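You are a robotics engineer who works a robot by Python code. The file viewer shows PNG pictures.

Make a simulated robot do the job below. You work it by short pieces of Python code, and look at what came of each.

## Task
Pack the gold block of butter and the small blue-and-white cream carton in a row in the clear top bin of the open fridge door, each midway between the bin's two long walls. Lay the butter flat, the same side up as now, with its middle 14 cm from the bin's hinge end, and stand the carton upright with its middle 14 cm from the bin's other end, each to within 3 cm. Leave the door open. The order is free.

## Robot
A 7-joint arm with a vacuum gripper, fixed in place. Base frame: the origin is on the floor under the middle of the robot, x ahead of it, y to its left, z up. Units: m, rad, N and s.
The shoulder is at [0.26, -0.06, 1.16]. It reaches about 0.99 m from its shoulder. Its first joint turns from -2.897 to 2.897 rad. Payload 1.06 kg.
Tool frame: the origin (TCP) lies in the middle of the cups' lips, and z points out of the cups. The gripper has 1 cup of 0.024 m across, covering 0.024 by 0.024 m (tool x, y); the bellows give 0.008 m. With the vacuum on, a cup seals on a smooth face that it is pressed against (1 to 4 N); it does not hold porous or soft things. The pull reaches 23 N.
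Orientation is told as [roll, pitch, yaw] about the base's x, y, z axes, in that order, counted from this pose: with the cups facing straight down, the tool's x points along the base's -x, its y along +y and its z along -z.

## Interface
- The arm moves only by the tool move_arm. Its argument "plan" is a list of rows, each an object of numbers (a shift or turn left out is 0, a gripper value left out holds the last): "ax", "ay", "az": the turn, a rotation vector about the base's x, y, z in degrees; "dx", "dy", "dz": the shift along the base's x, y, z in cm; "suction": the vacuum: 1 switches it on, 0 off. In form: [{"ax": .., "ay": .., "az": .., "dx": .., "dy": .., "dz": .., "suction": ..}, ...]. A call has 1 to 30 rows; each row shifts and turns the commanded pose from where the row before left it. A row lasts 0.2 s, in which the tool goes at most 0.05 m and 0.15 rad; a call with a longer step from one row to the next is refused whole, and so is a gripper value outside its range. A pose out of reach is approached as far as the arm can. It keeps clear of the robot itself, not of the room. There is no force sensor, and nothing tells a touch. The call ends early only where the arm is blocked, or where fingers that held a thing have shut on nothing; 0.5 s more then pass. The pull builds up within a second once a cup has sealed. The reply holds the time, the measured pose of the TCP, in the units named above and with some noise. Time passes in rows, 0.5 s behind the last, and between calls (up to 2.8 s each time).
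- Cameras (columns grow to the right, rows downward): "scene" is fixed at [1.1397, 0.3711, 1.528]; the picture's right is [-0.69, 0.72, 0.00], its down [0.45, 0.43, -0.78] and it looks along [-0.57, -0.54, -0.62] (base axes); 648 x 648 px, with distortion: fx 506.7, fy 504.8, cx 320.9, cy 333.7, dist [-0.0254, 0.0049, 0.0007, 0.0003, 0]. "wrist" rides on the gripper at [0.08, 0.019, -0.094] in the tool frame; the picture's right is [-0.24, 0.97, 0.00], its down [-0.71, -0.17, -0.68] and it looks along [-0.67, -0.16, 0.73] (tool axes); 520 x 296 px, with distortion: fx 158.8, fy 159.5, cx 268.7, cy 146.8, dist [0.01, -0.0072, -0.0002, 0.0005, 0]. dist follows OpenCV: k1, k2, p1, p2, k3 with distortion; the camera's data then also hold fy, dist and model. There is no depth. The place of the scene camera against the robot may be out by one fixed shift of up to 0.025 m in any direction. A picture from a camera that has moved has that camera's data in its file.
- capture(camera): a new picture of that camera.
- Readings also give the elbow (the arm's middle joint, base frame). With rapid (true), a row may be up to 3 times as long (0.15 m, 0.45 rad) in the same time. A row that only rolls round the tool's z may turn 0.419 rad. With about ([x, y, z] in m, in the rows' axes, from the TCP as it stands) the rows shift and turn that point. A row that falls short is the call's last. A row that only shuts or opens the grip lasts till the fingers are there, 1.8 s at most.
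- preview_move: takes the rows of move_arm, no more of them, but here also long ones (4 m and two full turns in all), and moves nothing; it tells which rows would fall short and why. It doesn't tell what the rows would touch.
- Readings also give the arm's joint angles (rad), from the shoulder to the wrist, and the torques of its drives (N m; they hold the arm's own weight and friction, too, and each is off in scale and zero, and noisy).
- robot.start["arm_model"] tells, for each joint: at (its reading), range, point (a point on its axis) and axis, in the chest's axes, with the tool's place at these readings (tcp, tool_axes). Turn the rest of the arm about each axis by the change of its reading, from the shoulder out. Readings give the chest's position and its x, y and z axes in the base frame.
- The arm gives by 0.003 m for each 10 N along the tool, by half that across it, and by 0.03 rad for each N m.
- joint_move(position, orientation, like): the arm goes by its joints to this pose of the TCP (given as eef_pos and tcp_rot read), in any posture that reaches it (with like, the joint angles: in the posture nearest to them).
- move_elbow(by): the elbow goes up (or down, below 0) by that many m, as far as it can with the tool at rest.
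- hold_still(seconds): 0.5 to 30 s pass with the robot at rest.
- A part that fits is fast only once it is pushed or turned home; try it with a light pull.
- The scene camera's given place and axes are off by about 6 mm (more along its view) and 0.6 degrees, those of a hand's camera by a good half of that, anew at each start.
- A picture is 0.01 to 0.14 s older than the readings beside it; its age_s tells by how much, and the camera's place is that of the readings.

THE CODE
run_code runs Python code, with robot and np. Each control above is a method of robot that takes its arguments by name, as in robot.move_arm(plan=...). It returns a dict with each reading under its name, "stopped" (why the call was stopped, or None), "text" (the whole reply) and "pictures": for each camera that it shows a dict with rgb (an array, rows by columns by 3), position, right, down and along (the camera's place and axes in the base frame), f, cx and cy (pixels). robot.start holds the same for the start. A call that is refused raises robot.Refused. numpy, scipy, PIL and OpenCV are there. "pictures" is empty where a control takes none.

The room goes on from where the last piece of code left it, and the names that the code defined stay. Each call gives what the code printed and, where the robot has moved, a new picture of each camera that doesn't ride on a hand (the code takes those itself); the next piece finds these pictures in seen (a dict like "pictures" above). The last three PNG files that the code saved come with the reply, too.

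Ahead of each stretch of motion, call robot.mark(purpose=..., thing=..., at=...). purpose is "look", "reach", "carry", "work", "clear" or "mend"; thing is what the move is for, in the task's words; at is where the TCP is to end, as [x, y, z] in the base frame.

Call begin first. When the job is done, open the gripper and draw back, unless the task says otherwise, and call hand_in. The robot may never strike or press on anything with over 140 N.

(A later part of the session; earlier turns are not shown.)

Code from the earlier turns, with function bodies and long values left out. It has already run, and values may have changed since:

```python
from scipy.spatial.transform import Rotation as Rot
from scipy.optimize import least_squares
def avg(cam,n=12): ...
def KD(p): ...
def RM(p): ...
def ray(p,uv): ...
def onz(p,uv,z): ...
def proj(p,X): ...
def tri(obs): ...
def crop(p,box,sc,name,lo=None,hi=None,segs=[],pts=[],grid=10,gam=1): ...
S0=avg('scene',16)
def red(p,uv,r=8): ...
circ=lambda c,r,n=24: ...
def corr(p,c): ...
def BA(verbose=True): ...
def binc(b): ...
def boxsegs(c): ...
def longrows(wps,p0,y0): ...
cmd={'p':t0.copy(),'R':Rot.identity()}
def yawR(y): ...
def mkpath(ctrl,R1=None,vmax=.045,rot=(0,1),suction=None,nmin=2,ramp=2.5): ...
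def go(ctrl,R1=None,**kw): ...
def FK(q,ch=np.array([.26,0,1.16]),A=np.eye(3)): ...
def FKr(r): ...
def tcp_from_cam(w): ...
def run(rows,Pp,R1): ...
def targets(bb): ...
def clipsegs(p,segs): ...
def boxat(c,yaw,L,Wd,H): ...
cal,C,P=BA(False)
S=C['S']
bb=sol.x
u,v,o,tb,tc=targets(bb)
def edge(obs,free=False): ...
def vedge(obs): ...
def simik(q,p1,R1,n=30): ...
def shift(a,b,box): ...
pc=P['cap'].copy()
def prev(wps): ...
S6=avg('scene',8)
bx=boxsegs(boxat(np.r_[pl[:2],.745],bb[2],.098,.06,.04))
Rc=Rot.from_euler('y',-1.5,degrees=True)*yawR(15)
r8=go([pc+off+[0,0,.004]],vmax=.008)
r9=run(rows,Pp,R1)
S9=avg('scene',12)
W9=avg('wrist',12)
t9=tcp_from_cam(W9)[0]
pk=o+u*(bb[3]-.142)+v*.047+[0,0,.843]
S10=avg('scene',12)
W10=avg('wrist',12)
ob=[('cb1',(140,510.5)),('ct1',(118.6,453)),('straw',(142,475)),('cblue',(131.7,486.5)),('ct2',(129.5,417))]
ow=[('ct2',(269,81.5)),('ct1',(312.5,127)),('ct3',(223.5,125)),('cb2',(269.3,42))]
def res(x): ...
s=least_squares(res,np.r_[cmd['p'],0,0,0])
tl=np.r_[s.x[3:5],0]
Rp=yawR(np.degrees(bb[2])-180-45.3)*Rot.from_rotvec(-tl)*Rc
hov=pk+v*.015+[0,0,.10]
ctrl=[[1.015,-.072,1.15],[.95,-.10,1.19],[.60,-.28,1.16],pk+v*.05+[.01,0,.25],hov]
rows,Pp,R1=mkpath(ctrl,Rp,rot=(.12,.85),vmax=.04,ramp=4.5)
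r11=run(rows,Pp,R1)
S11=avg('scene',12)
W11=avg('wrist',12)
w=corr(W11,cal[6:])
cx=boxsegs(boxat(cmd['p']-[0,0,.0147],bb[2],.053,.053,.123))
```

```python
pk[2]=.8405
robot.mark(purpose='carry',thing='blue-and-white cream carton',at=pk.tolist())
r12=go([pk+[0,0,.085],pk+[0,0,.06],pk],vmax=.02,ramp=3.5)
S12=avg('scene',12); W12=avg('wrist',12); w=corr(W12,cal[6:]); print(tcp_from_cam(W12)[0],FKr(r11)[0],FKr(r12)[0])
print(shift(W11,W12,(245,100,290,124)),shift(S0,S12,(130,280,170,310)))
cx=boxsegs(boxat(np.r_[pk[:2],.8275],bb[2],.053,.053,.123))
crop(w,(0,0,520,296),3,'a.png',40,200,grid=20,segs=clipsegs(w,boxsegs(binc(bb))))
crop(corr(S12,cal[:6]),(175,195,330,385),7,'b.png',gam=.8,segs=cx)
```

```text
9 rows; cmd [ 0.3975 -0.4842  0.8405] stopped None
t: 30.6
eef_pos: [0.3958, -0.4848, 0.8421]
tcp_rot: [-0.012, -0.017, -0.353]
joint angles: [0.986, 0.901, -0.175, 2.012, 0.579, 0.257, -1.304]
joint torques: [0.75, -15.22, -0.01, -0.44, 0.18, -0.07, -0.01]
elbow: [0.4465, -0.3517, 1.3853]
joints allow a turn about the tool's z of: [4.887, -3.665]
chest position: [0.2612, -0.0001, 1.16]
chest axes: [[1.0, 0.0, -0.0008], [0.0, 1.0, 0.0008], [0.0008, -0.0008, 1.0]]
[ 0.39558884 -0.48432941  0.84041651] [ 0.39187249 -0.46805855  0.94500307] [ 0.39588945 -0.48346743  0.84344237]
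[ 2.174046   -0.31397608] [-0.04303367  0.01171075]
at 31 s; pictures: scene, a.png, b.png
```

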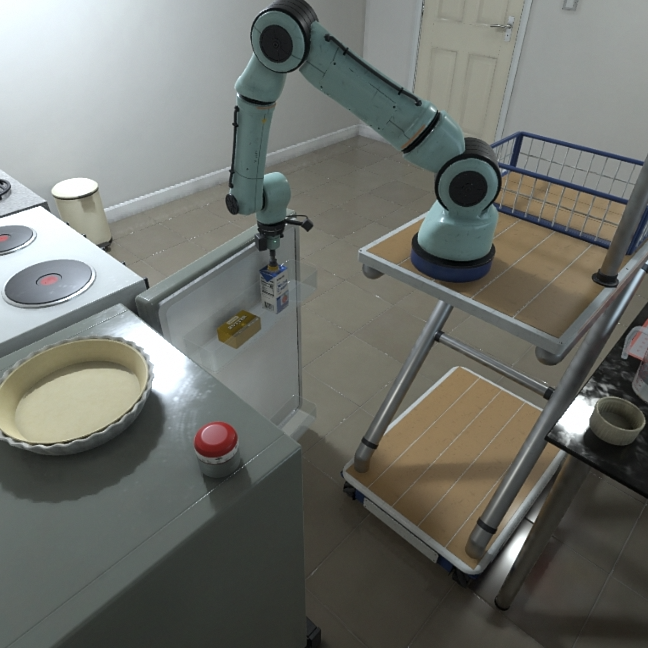

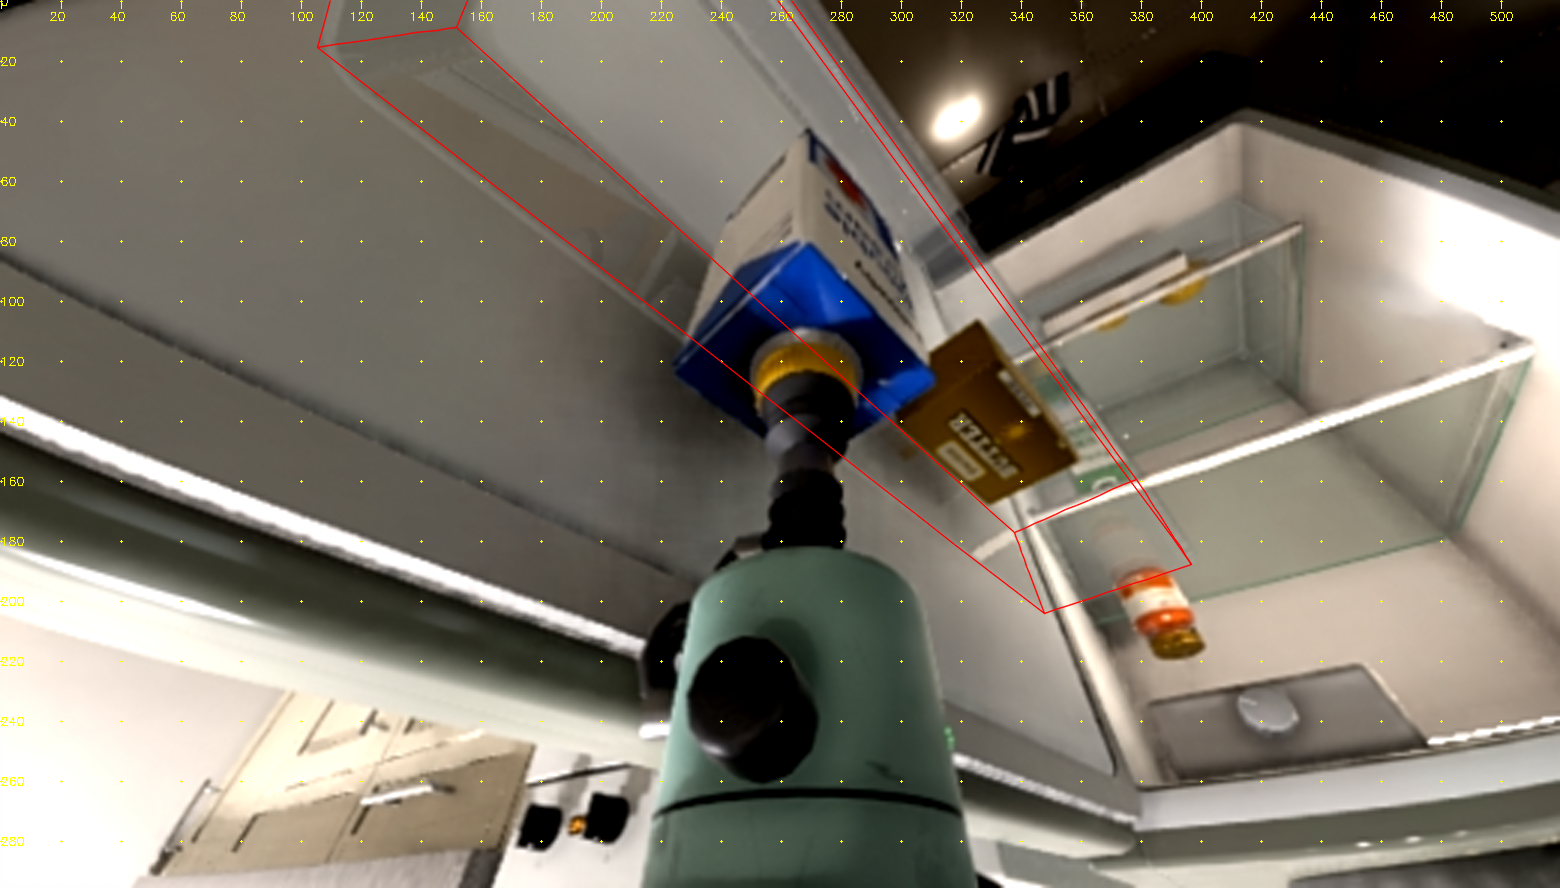

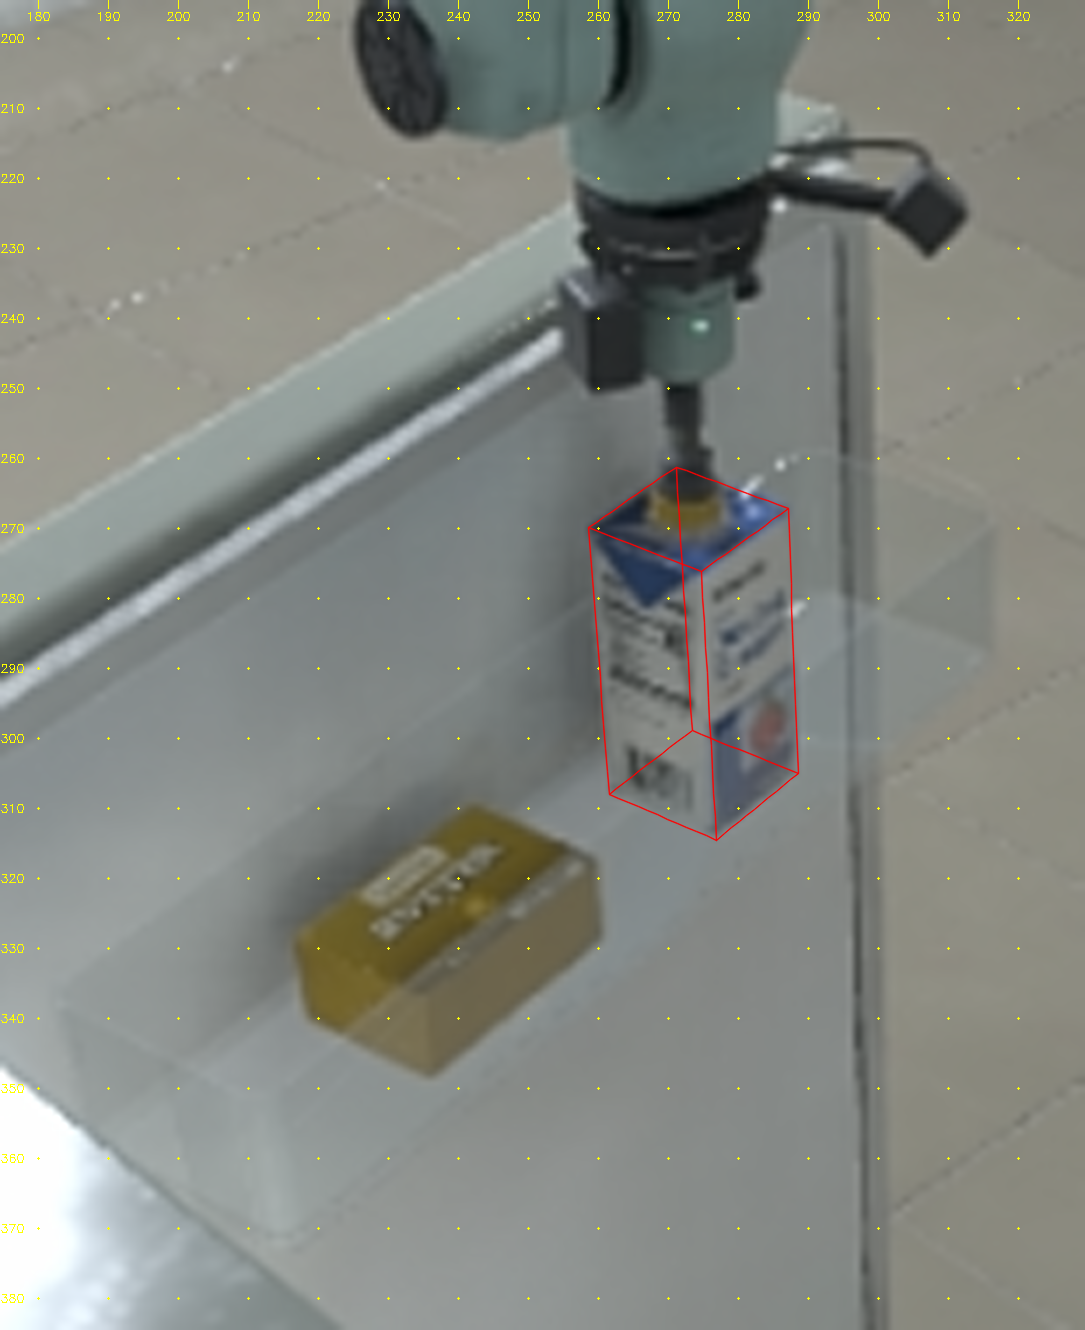

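```python
end=pk+v*.05+[.02,0,.17]
robot.mark(purpose='clear',thing='blue-and-white cream carton',at=end.tolist())
cmd['p']=cmd['p']+[0,0,-.0012]
rows,Pp,R1=mkpath([pk+[0,0,.06],pk+[0,0,.11],end],vmax=.035,ramp=3.5)
r13=run([dict(dz=-.12),dict(suction=0),dict(dz=0)]+rows,Pp,R1)
S13=avg('scene',12); W13=avg('wrist',12); w=corr(W13,cal[6:]); s=corr(S13,cal[:6])
crop(w,(130,0,400,200),5,'a.png',40,200,grid=10,segs=clipsegs(w,boxsegs(binc(bb))+cx+bx))
crop(s,(175,235,330,385),8,'b.png',gam=.8)
for n,b in dict(door=(130,280,170,310),timer=(195,440,236,478),dish=(20,335,150,400)).items(): print(n,shift(S0,S13,b))
print('carton',shift(S12,S13,(258,278,290,316)),'butter',shift(S6,S13,(215,322,255,350)))
```

```text
12 rows; cmd [ 0.4088 -0.4349  1.0105] stopped None
t: 33.6
eef_pos: [0.4077, -0.4332, 1.0108]
tcp_rot: [-0.012, -0.015, -0.353]
joint angles: [0.656, 0.483, -0.456, 2.211, 0.435, 0.513, -1.093]
joint torques: [0.71, -17.0, -2.59, -5.06, -0.4, 0.07, 0.02]
elbow: [0.4239, -0.2082, 1.5094]
joints allow a turn about the tool's z of: [4.887, -3.316]
chest position: [0.2614, -0.0002, 1.1599]
chest axes: [[1.0, 0.0, -0.0009], [0.0, 1.0, 0.0009], [0.0009, -0.0009, 1.0]]
door [-0.00039309  0.01450415]
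timer [-0.05004974  0.01748864]
dish [-0.01625698 -0.00039888]
carton [ 0.00973677 -0.01554526] butter [0.01468691 0.01884799]
at 34 s; pictures: scene, a.png, b.png
```

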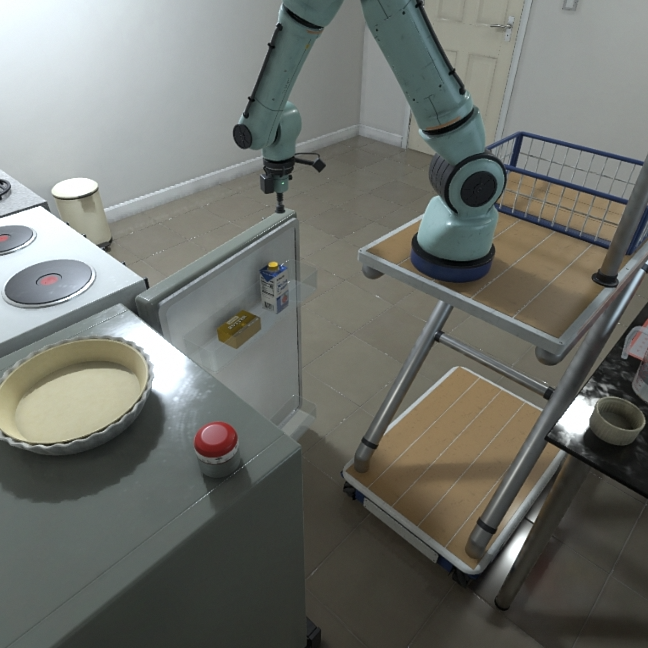

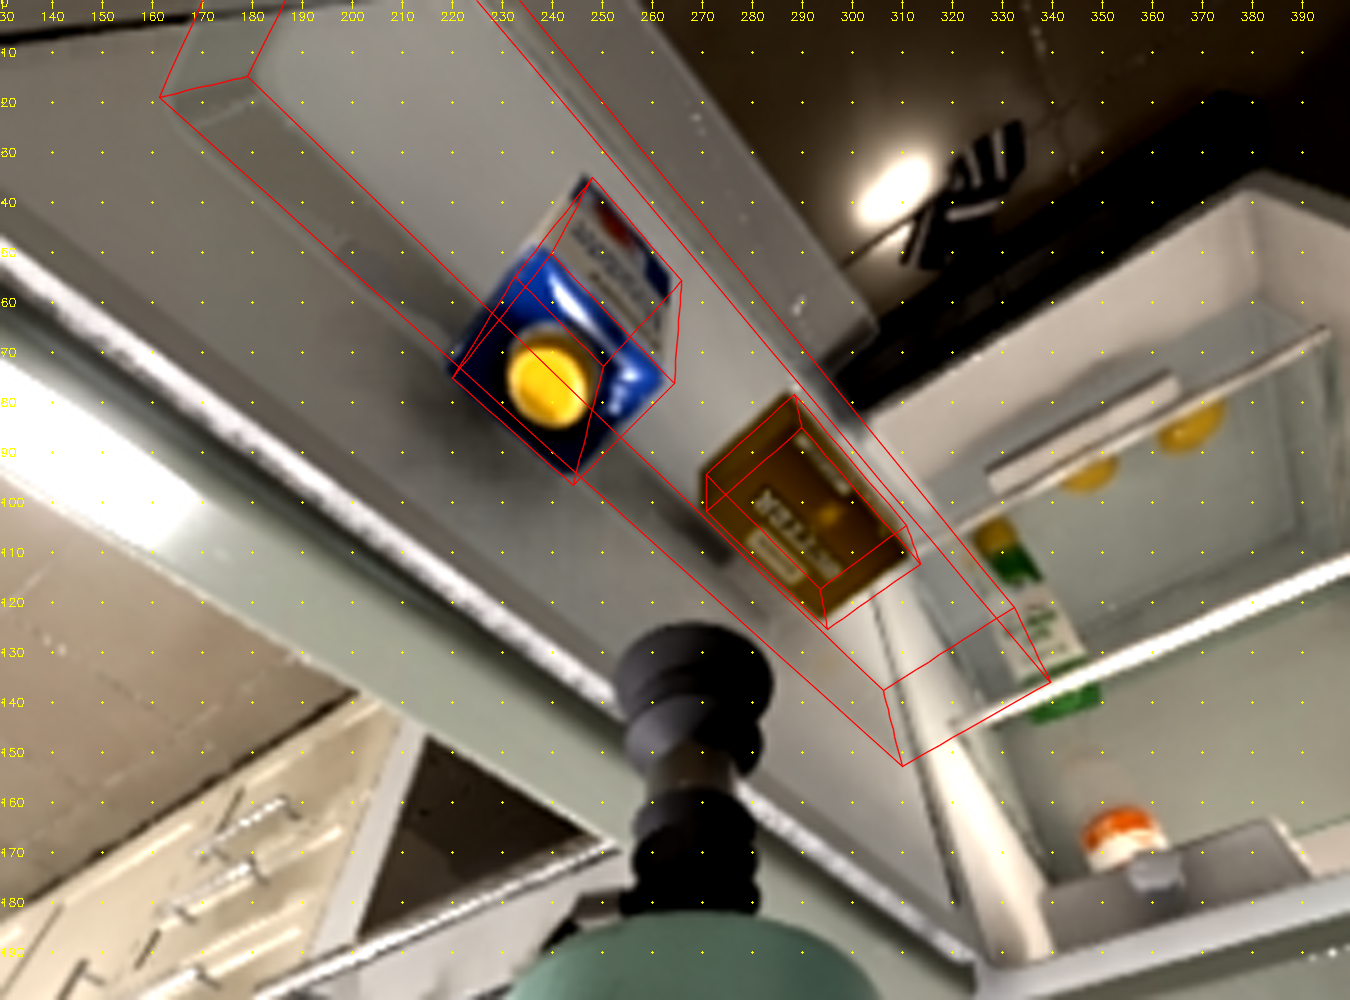

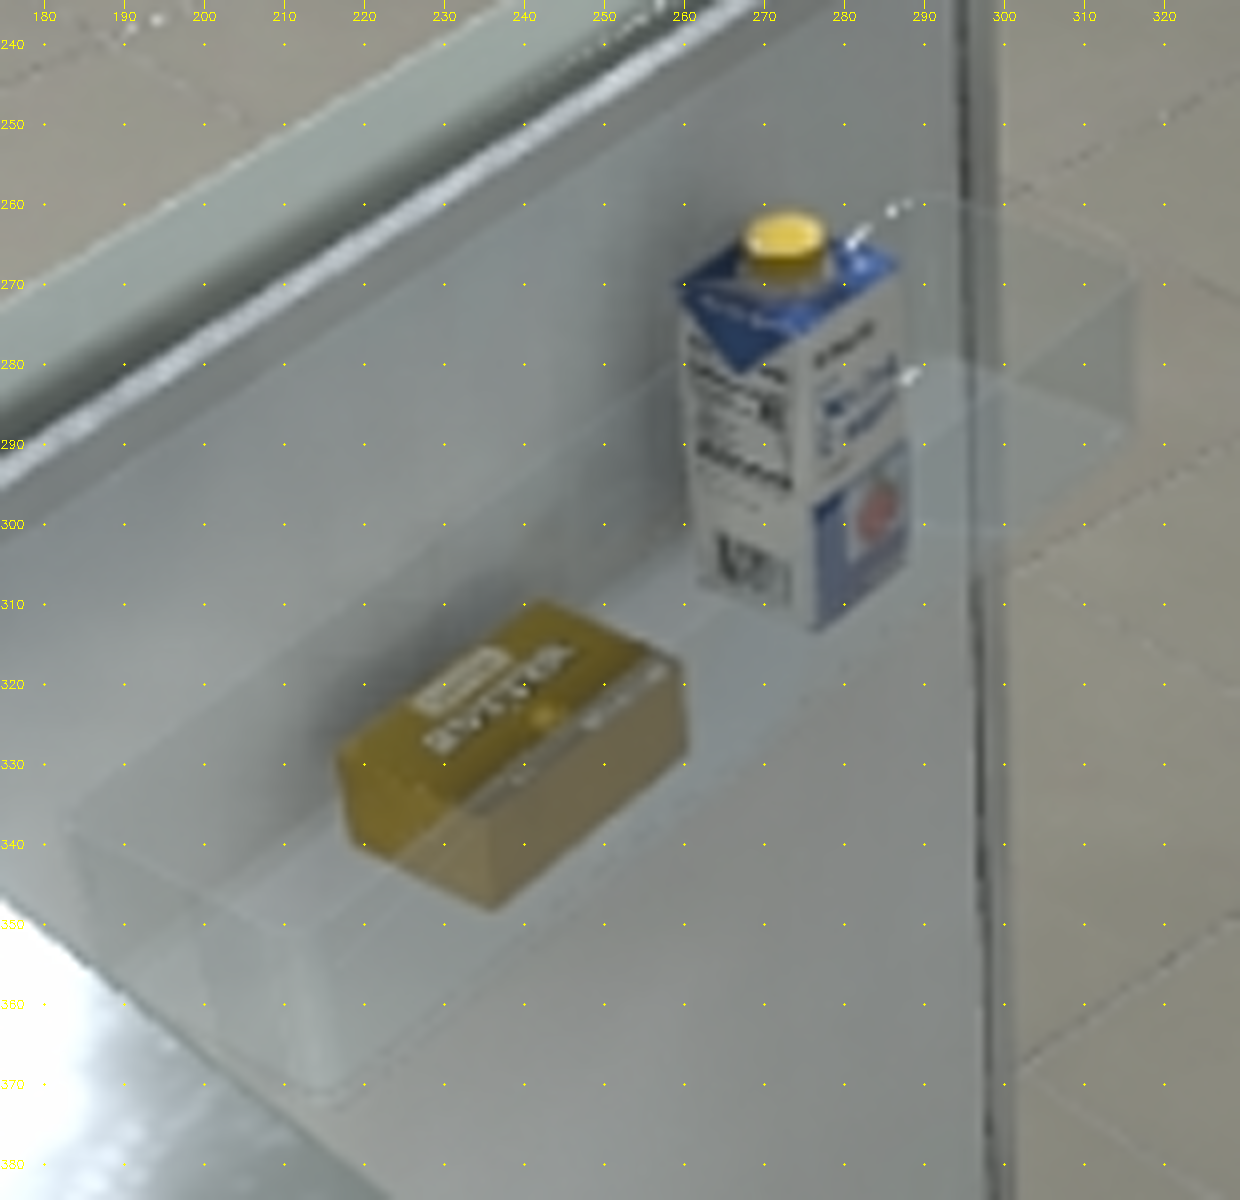

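```python
cap=onz(s,(272.6,263.8),.842); but=(onz(s,(216.3,328.3),.745)+onz(s,(260,317),.745))/2
cap2=onz(w,(239,77),.842); but2=(onz(w,(269.5,100.5),.745)+onz(w,(312,111.5),.745))/2
for b,c in ((but,cap),(but2,cap2)):
    print('butter from hinge end %.3f off middle %.3f | carton from other end %.3f off middle %.3f'%((b-o)@u,(b-o)@v-.046,bb[3]-(c-o)@u,(c-o)@v-.046))
```

```text
butter from hinge end 0.142 off middle 0.003 | carton from other end 0.142 off middle 0.001
butter from hinge end 0.147 off middle 0.002 | carton from other end 0.138 off middle 0.001
at 34 s; pictures: none, as the robot has not moved
```

Request:
hand_in()

```text
Handed in.
```

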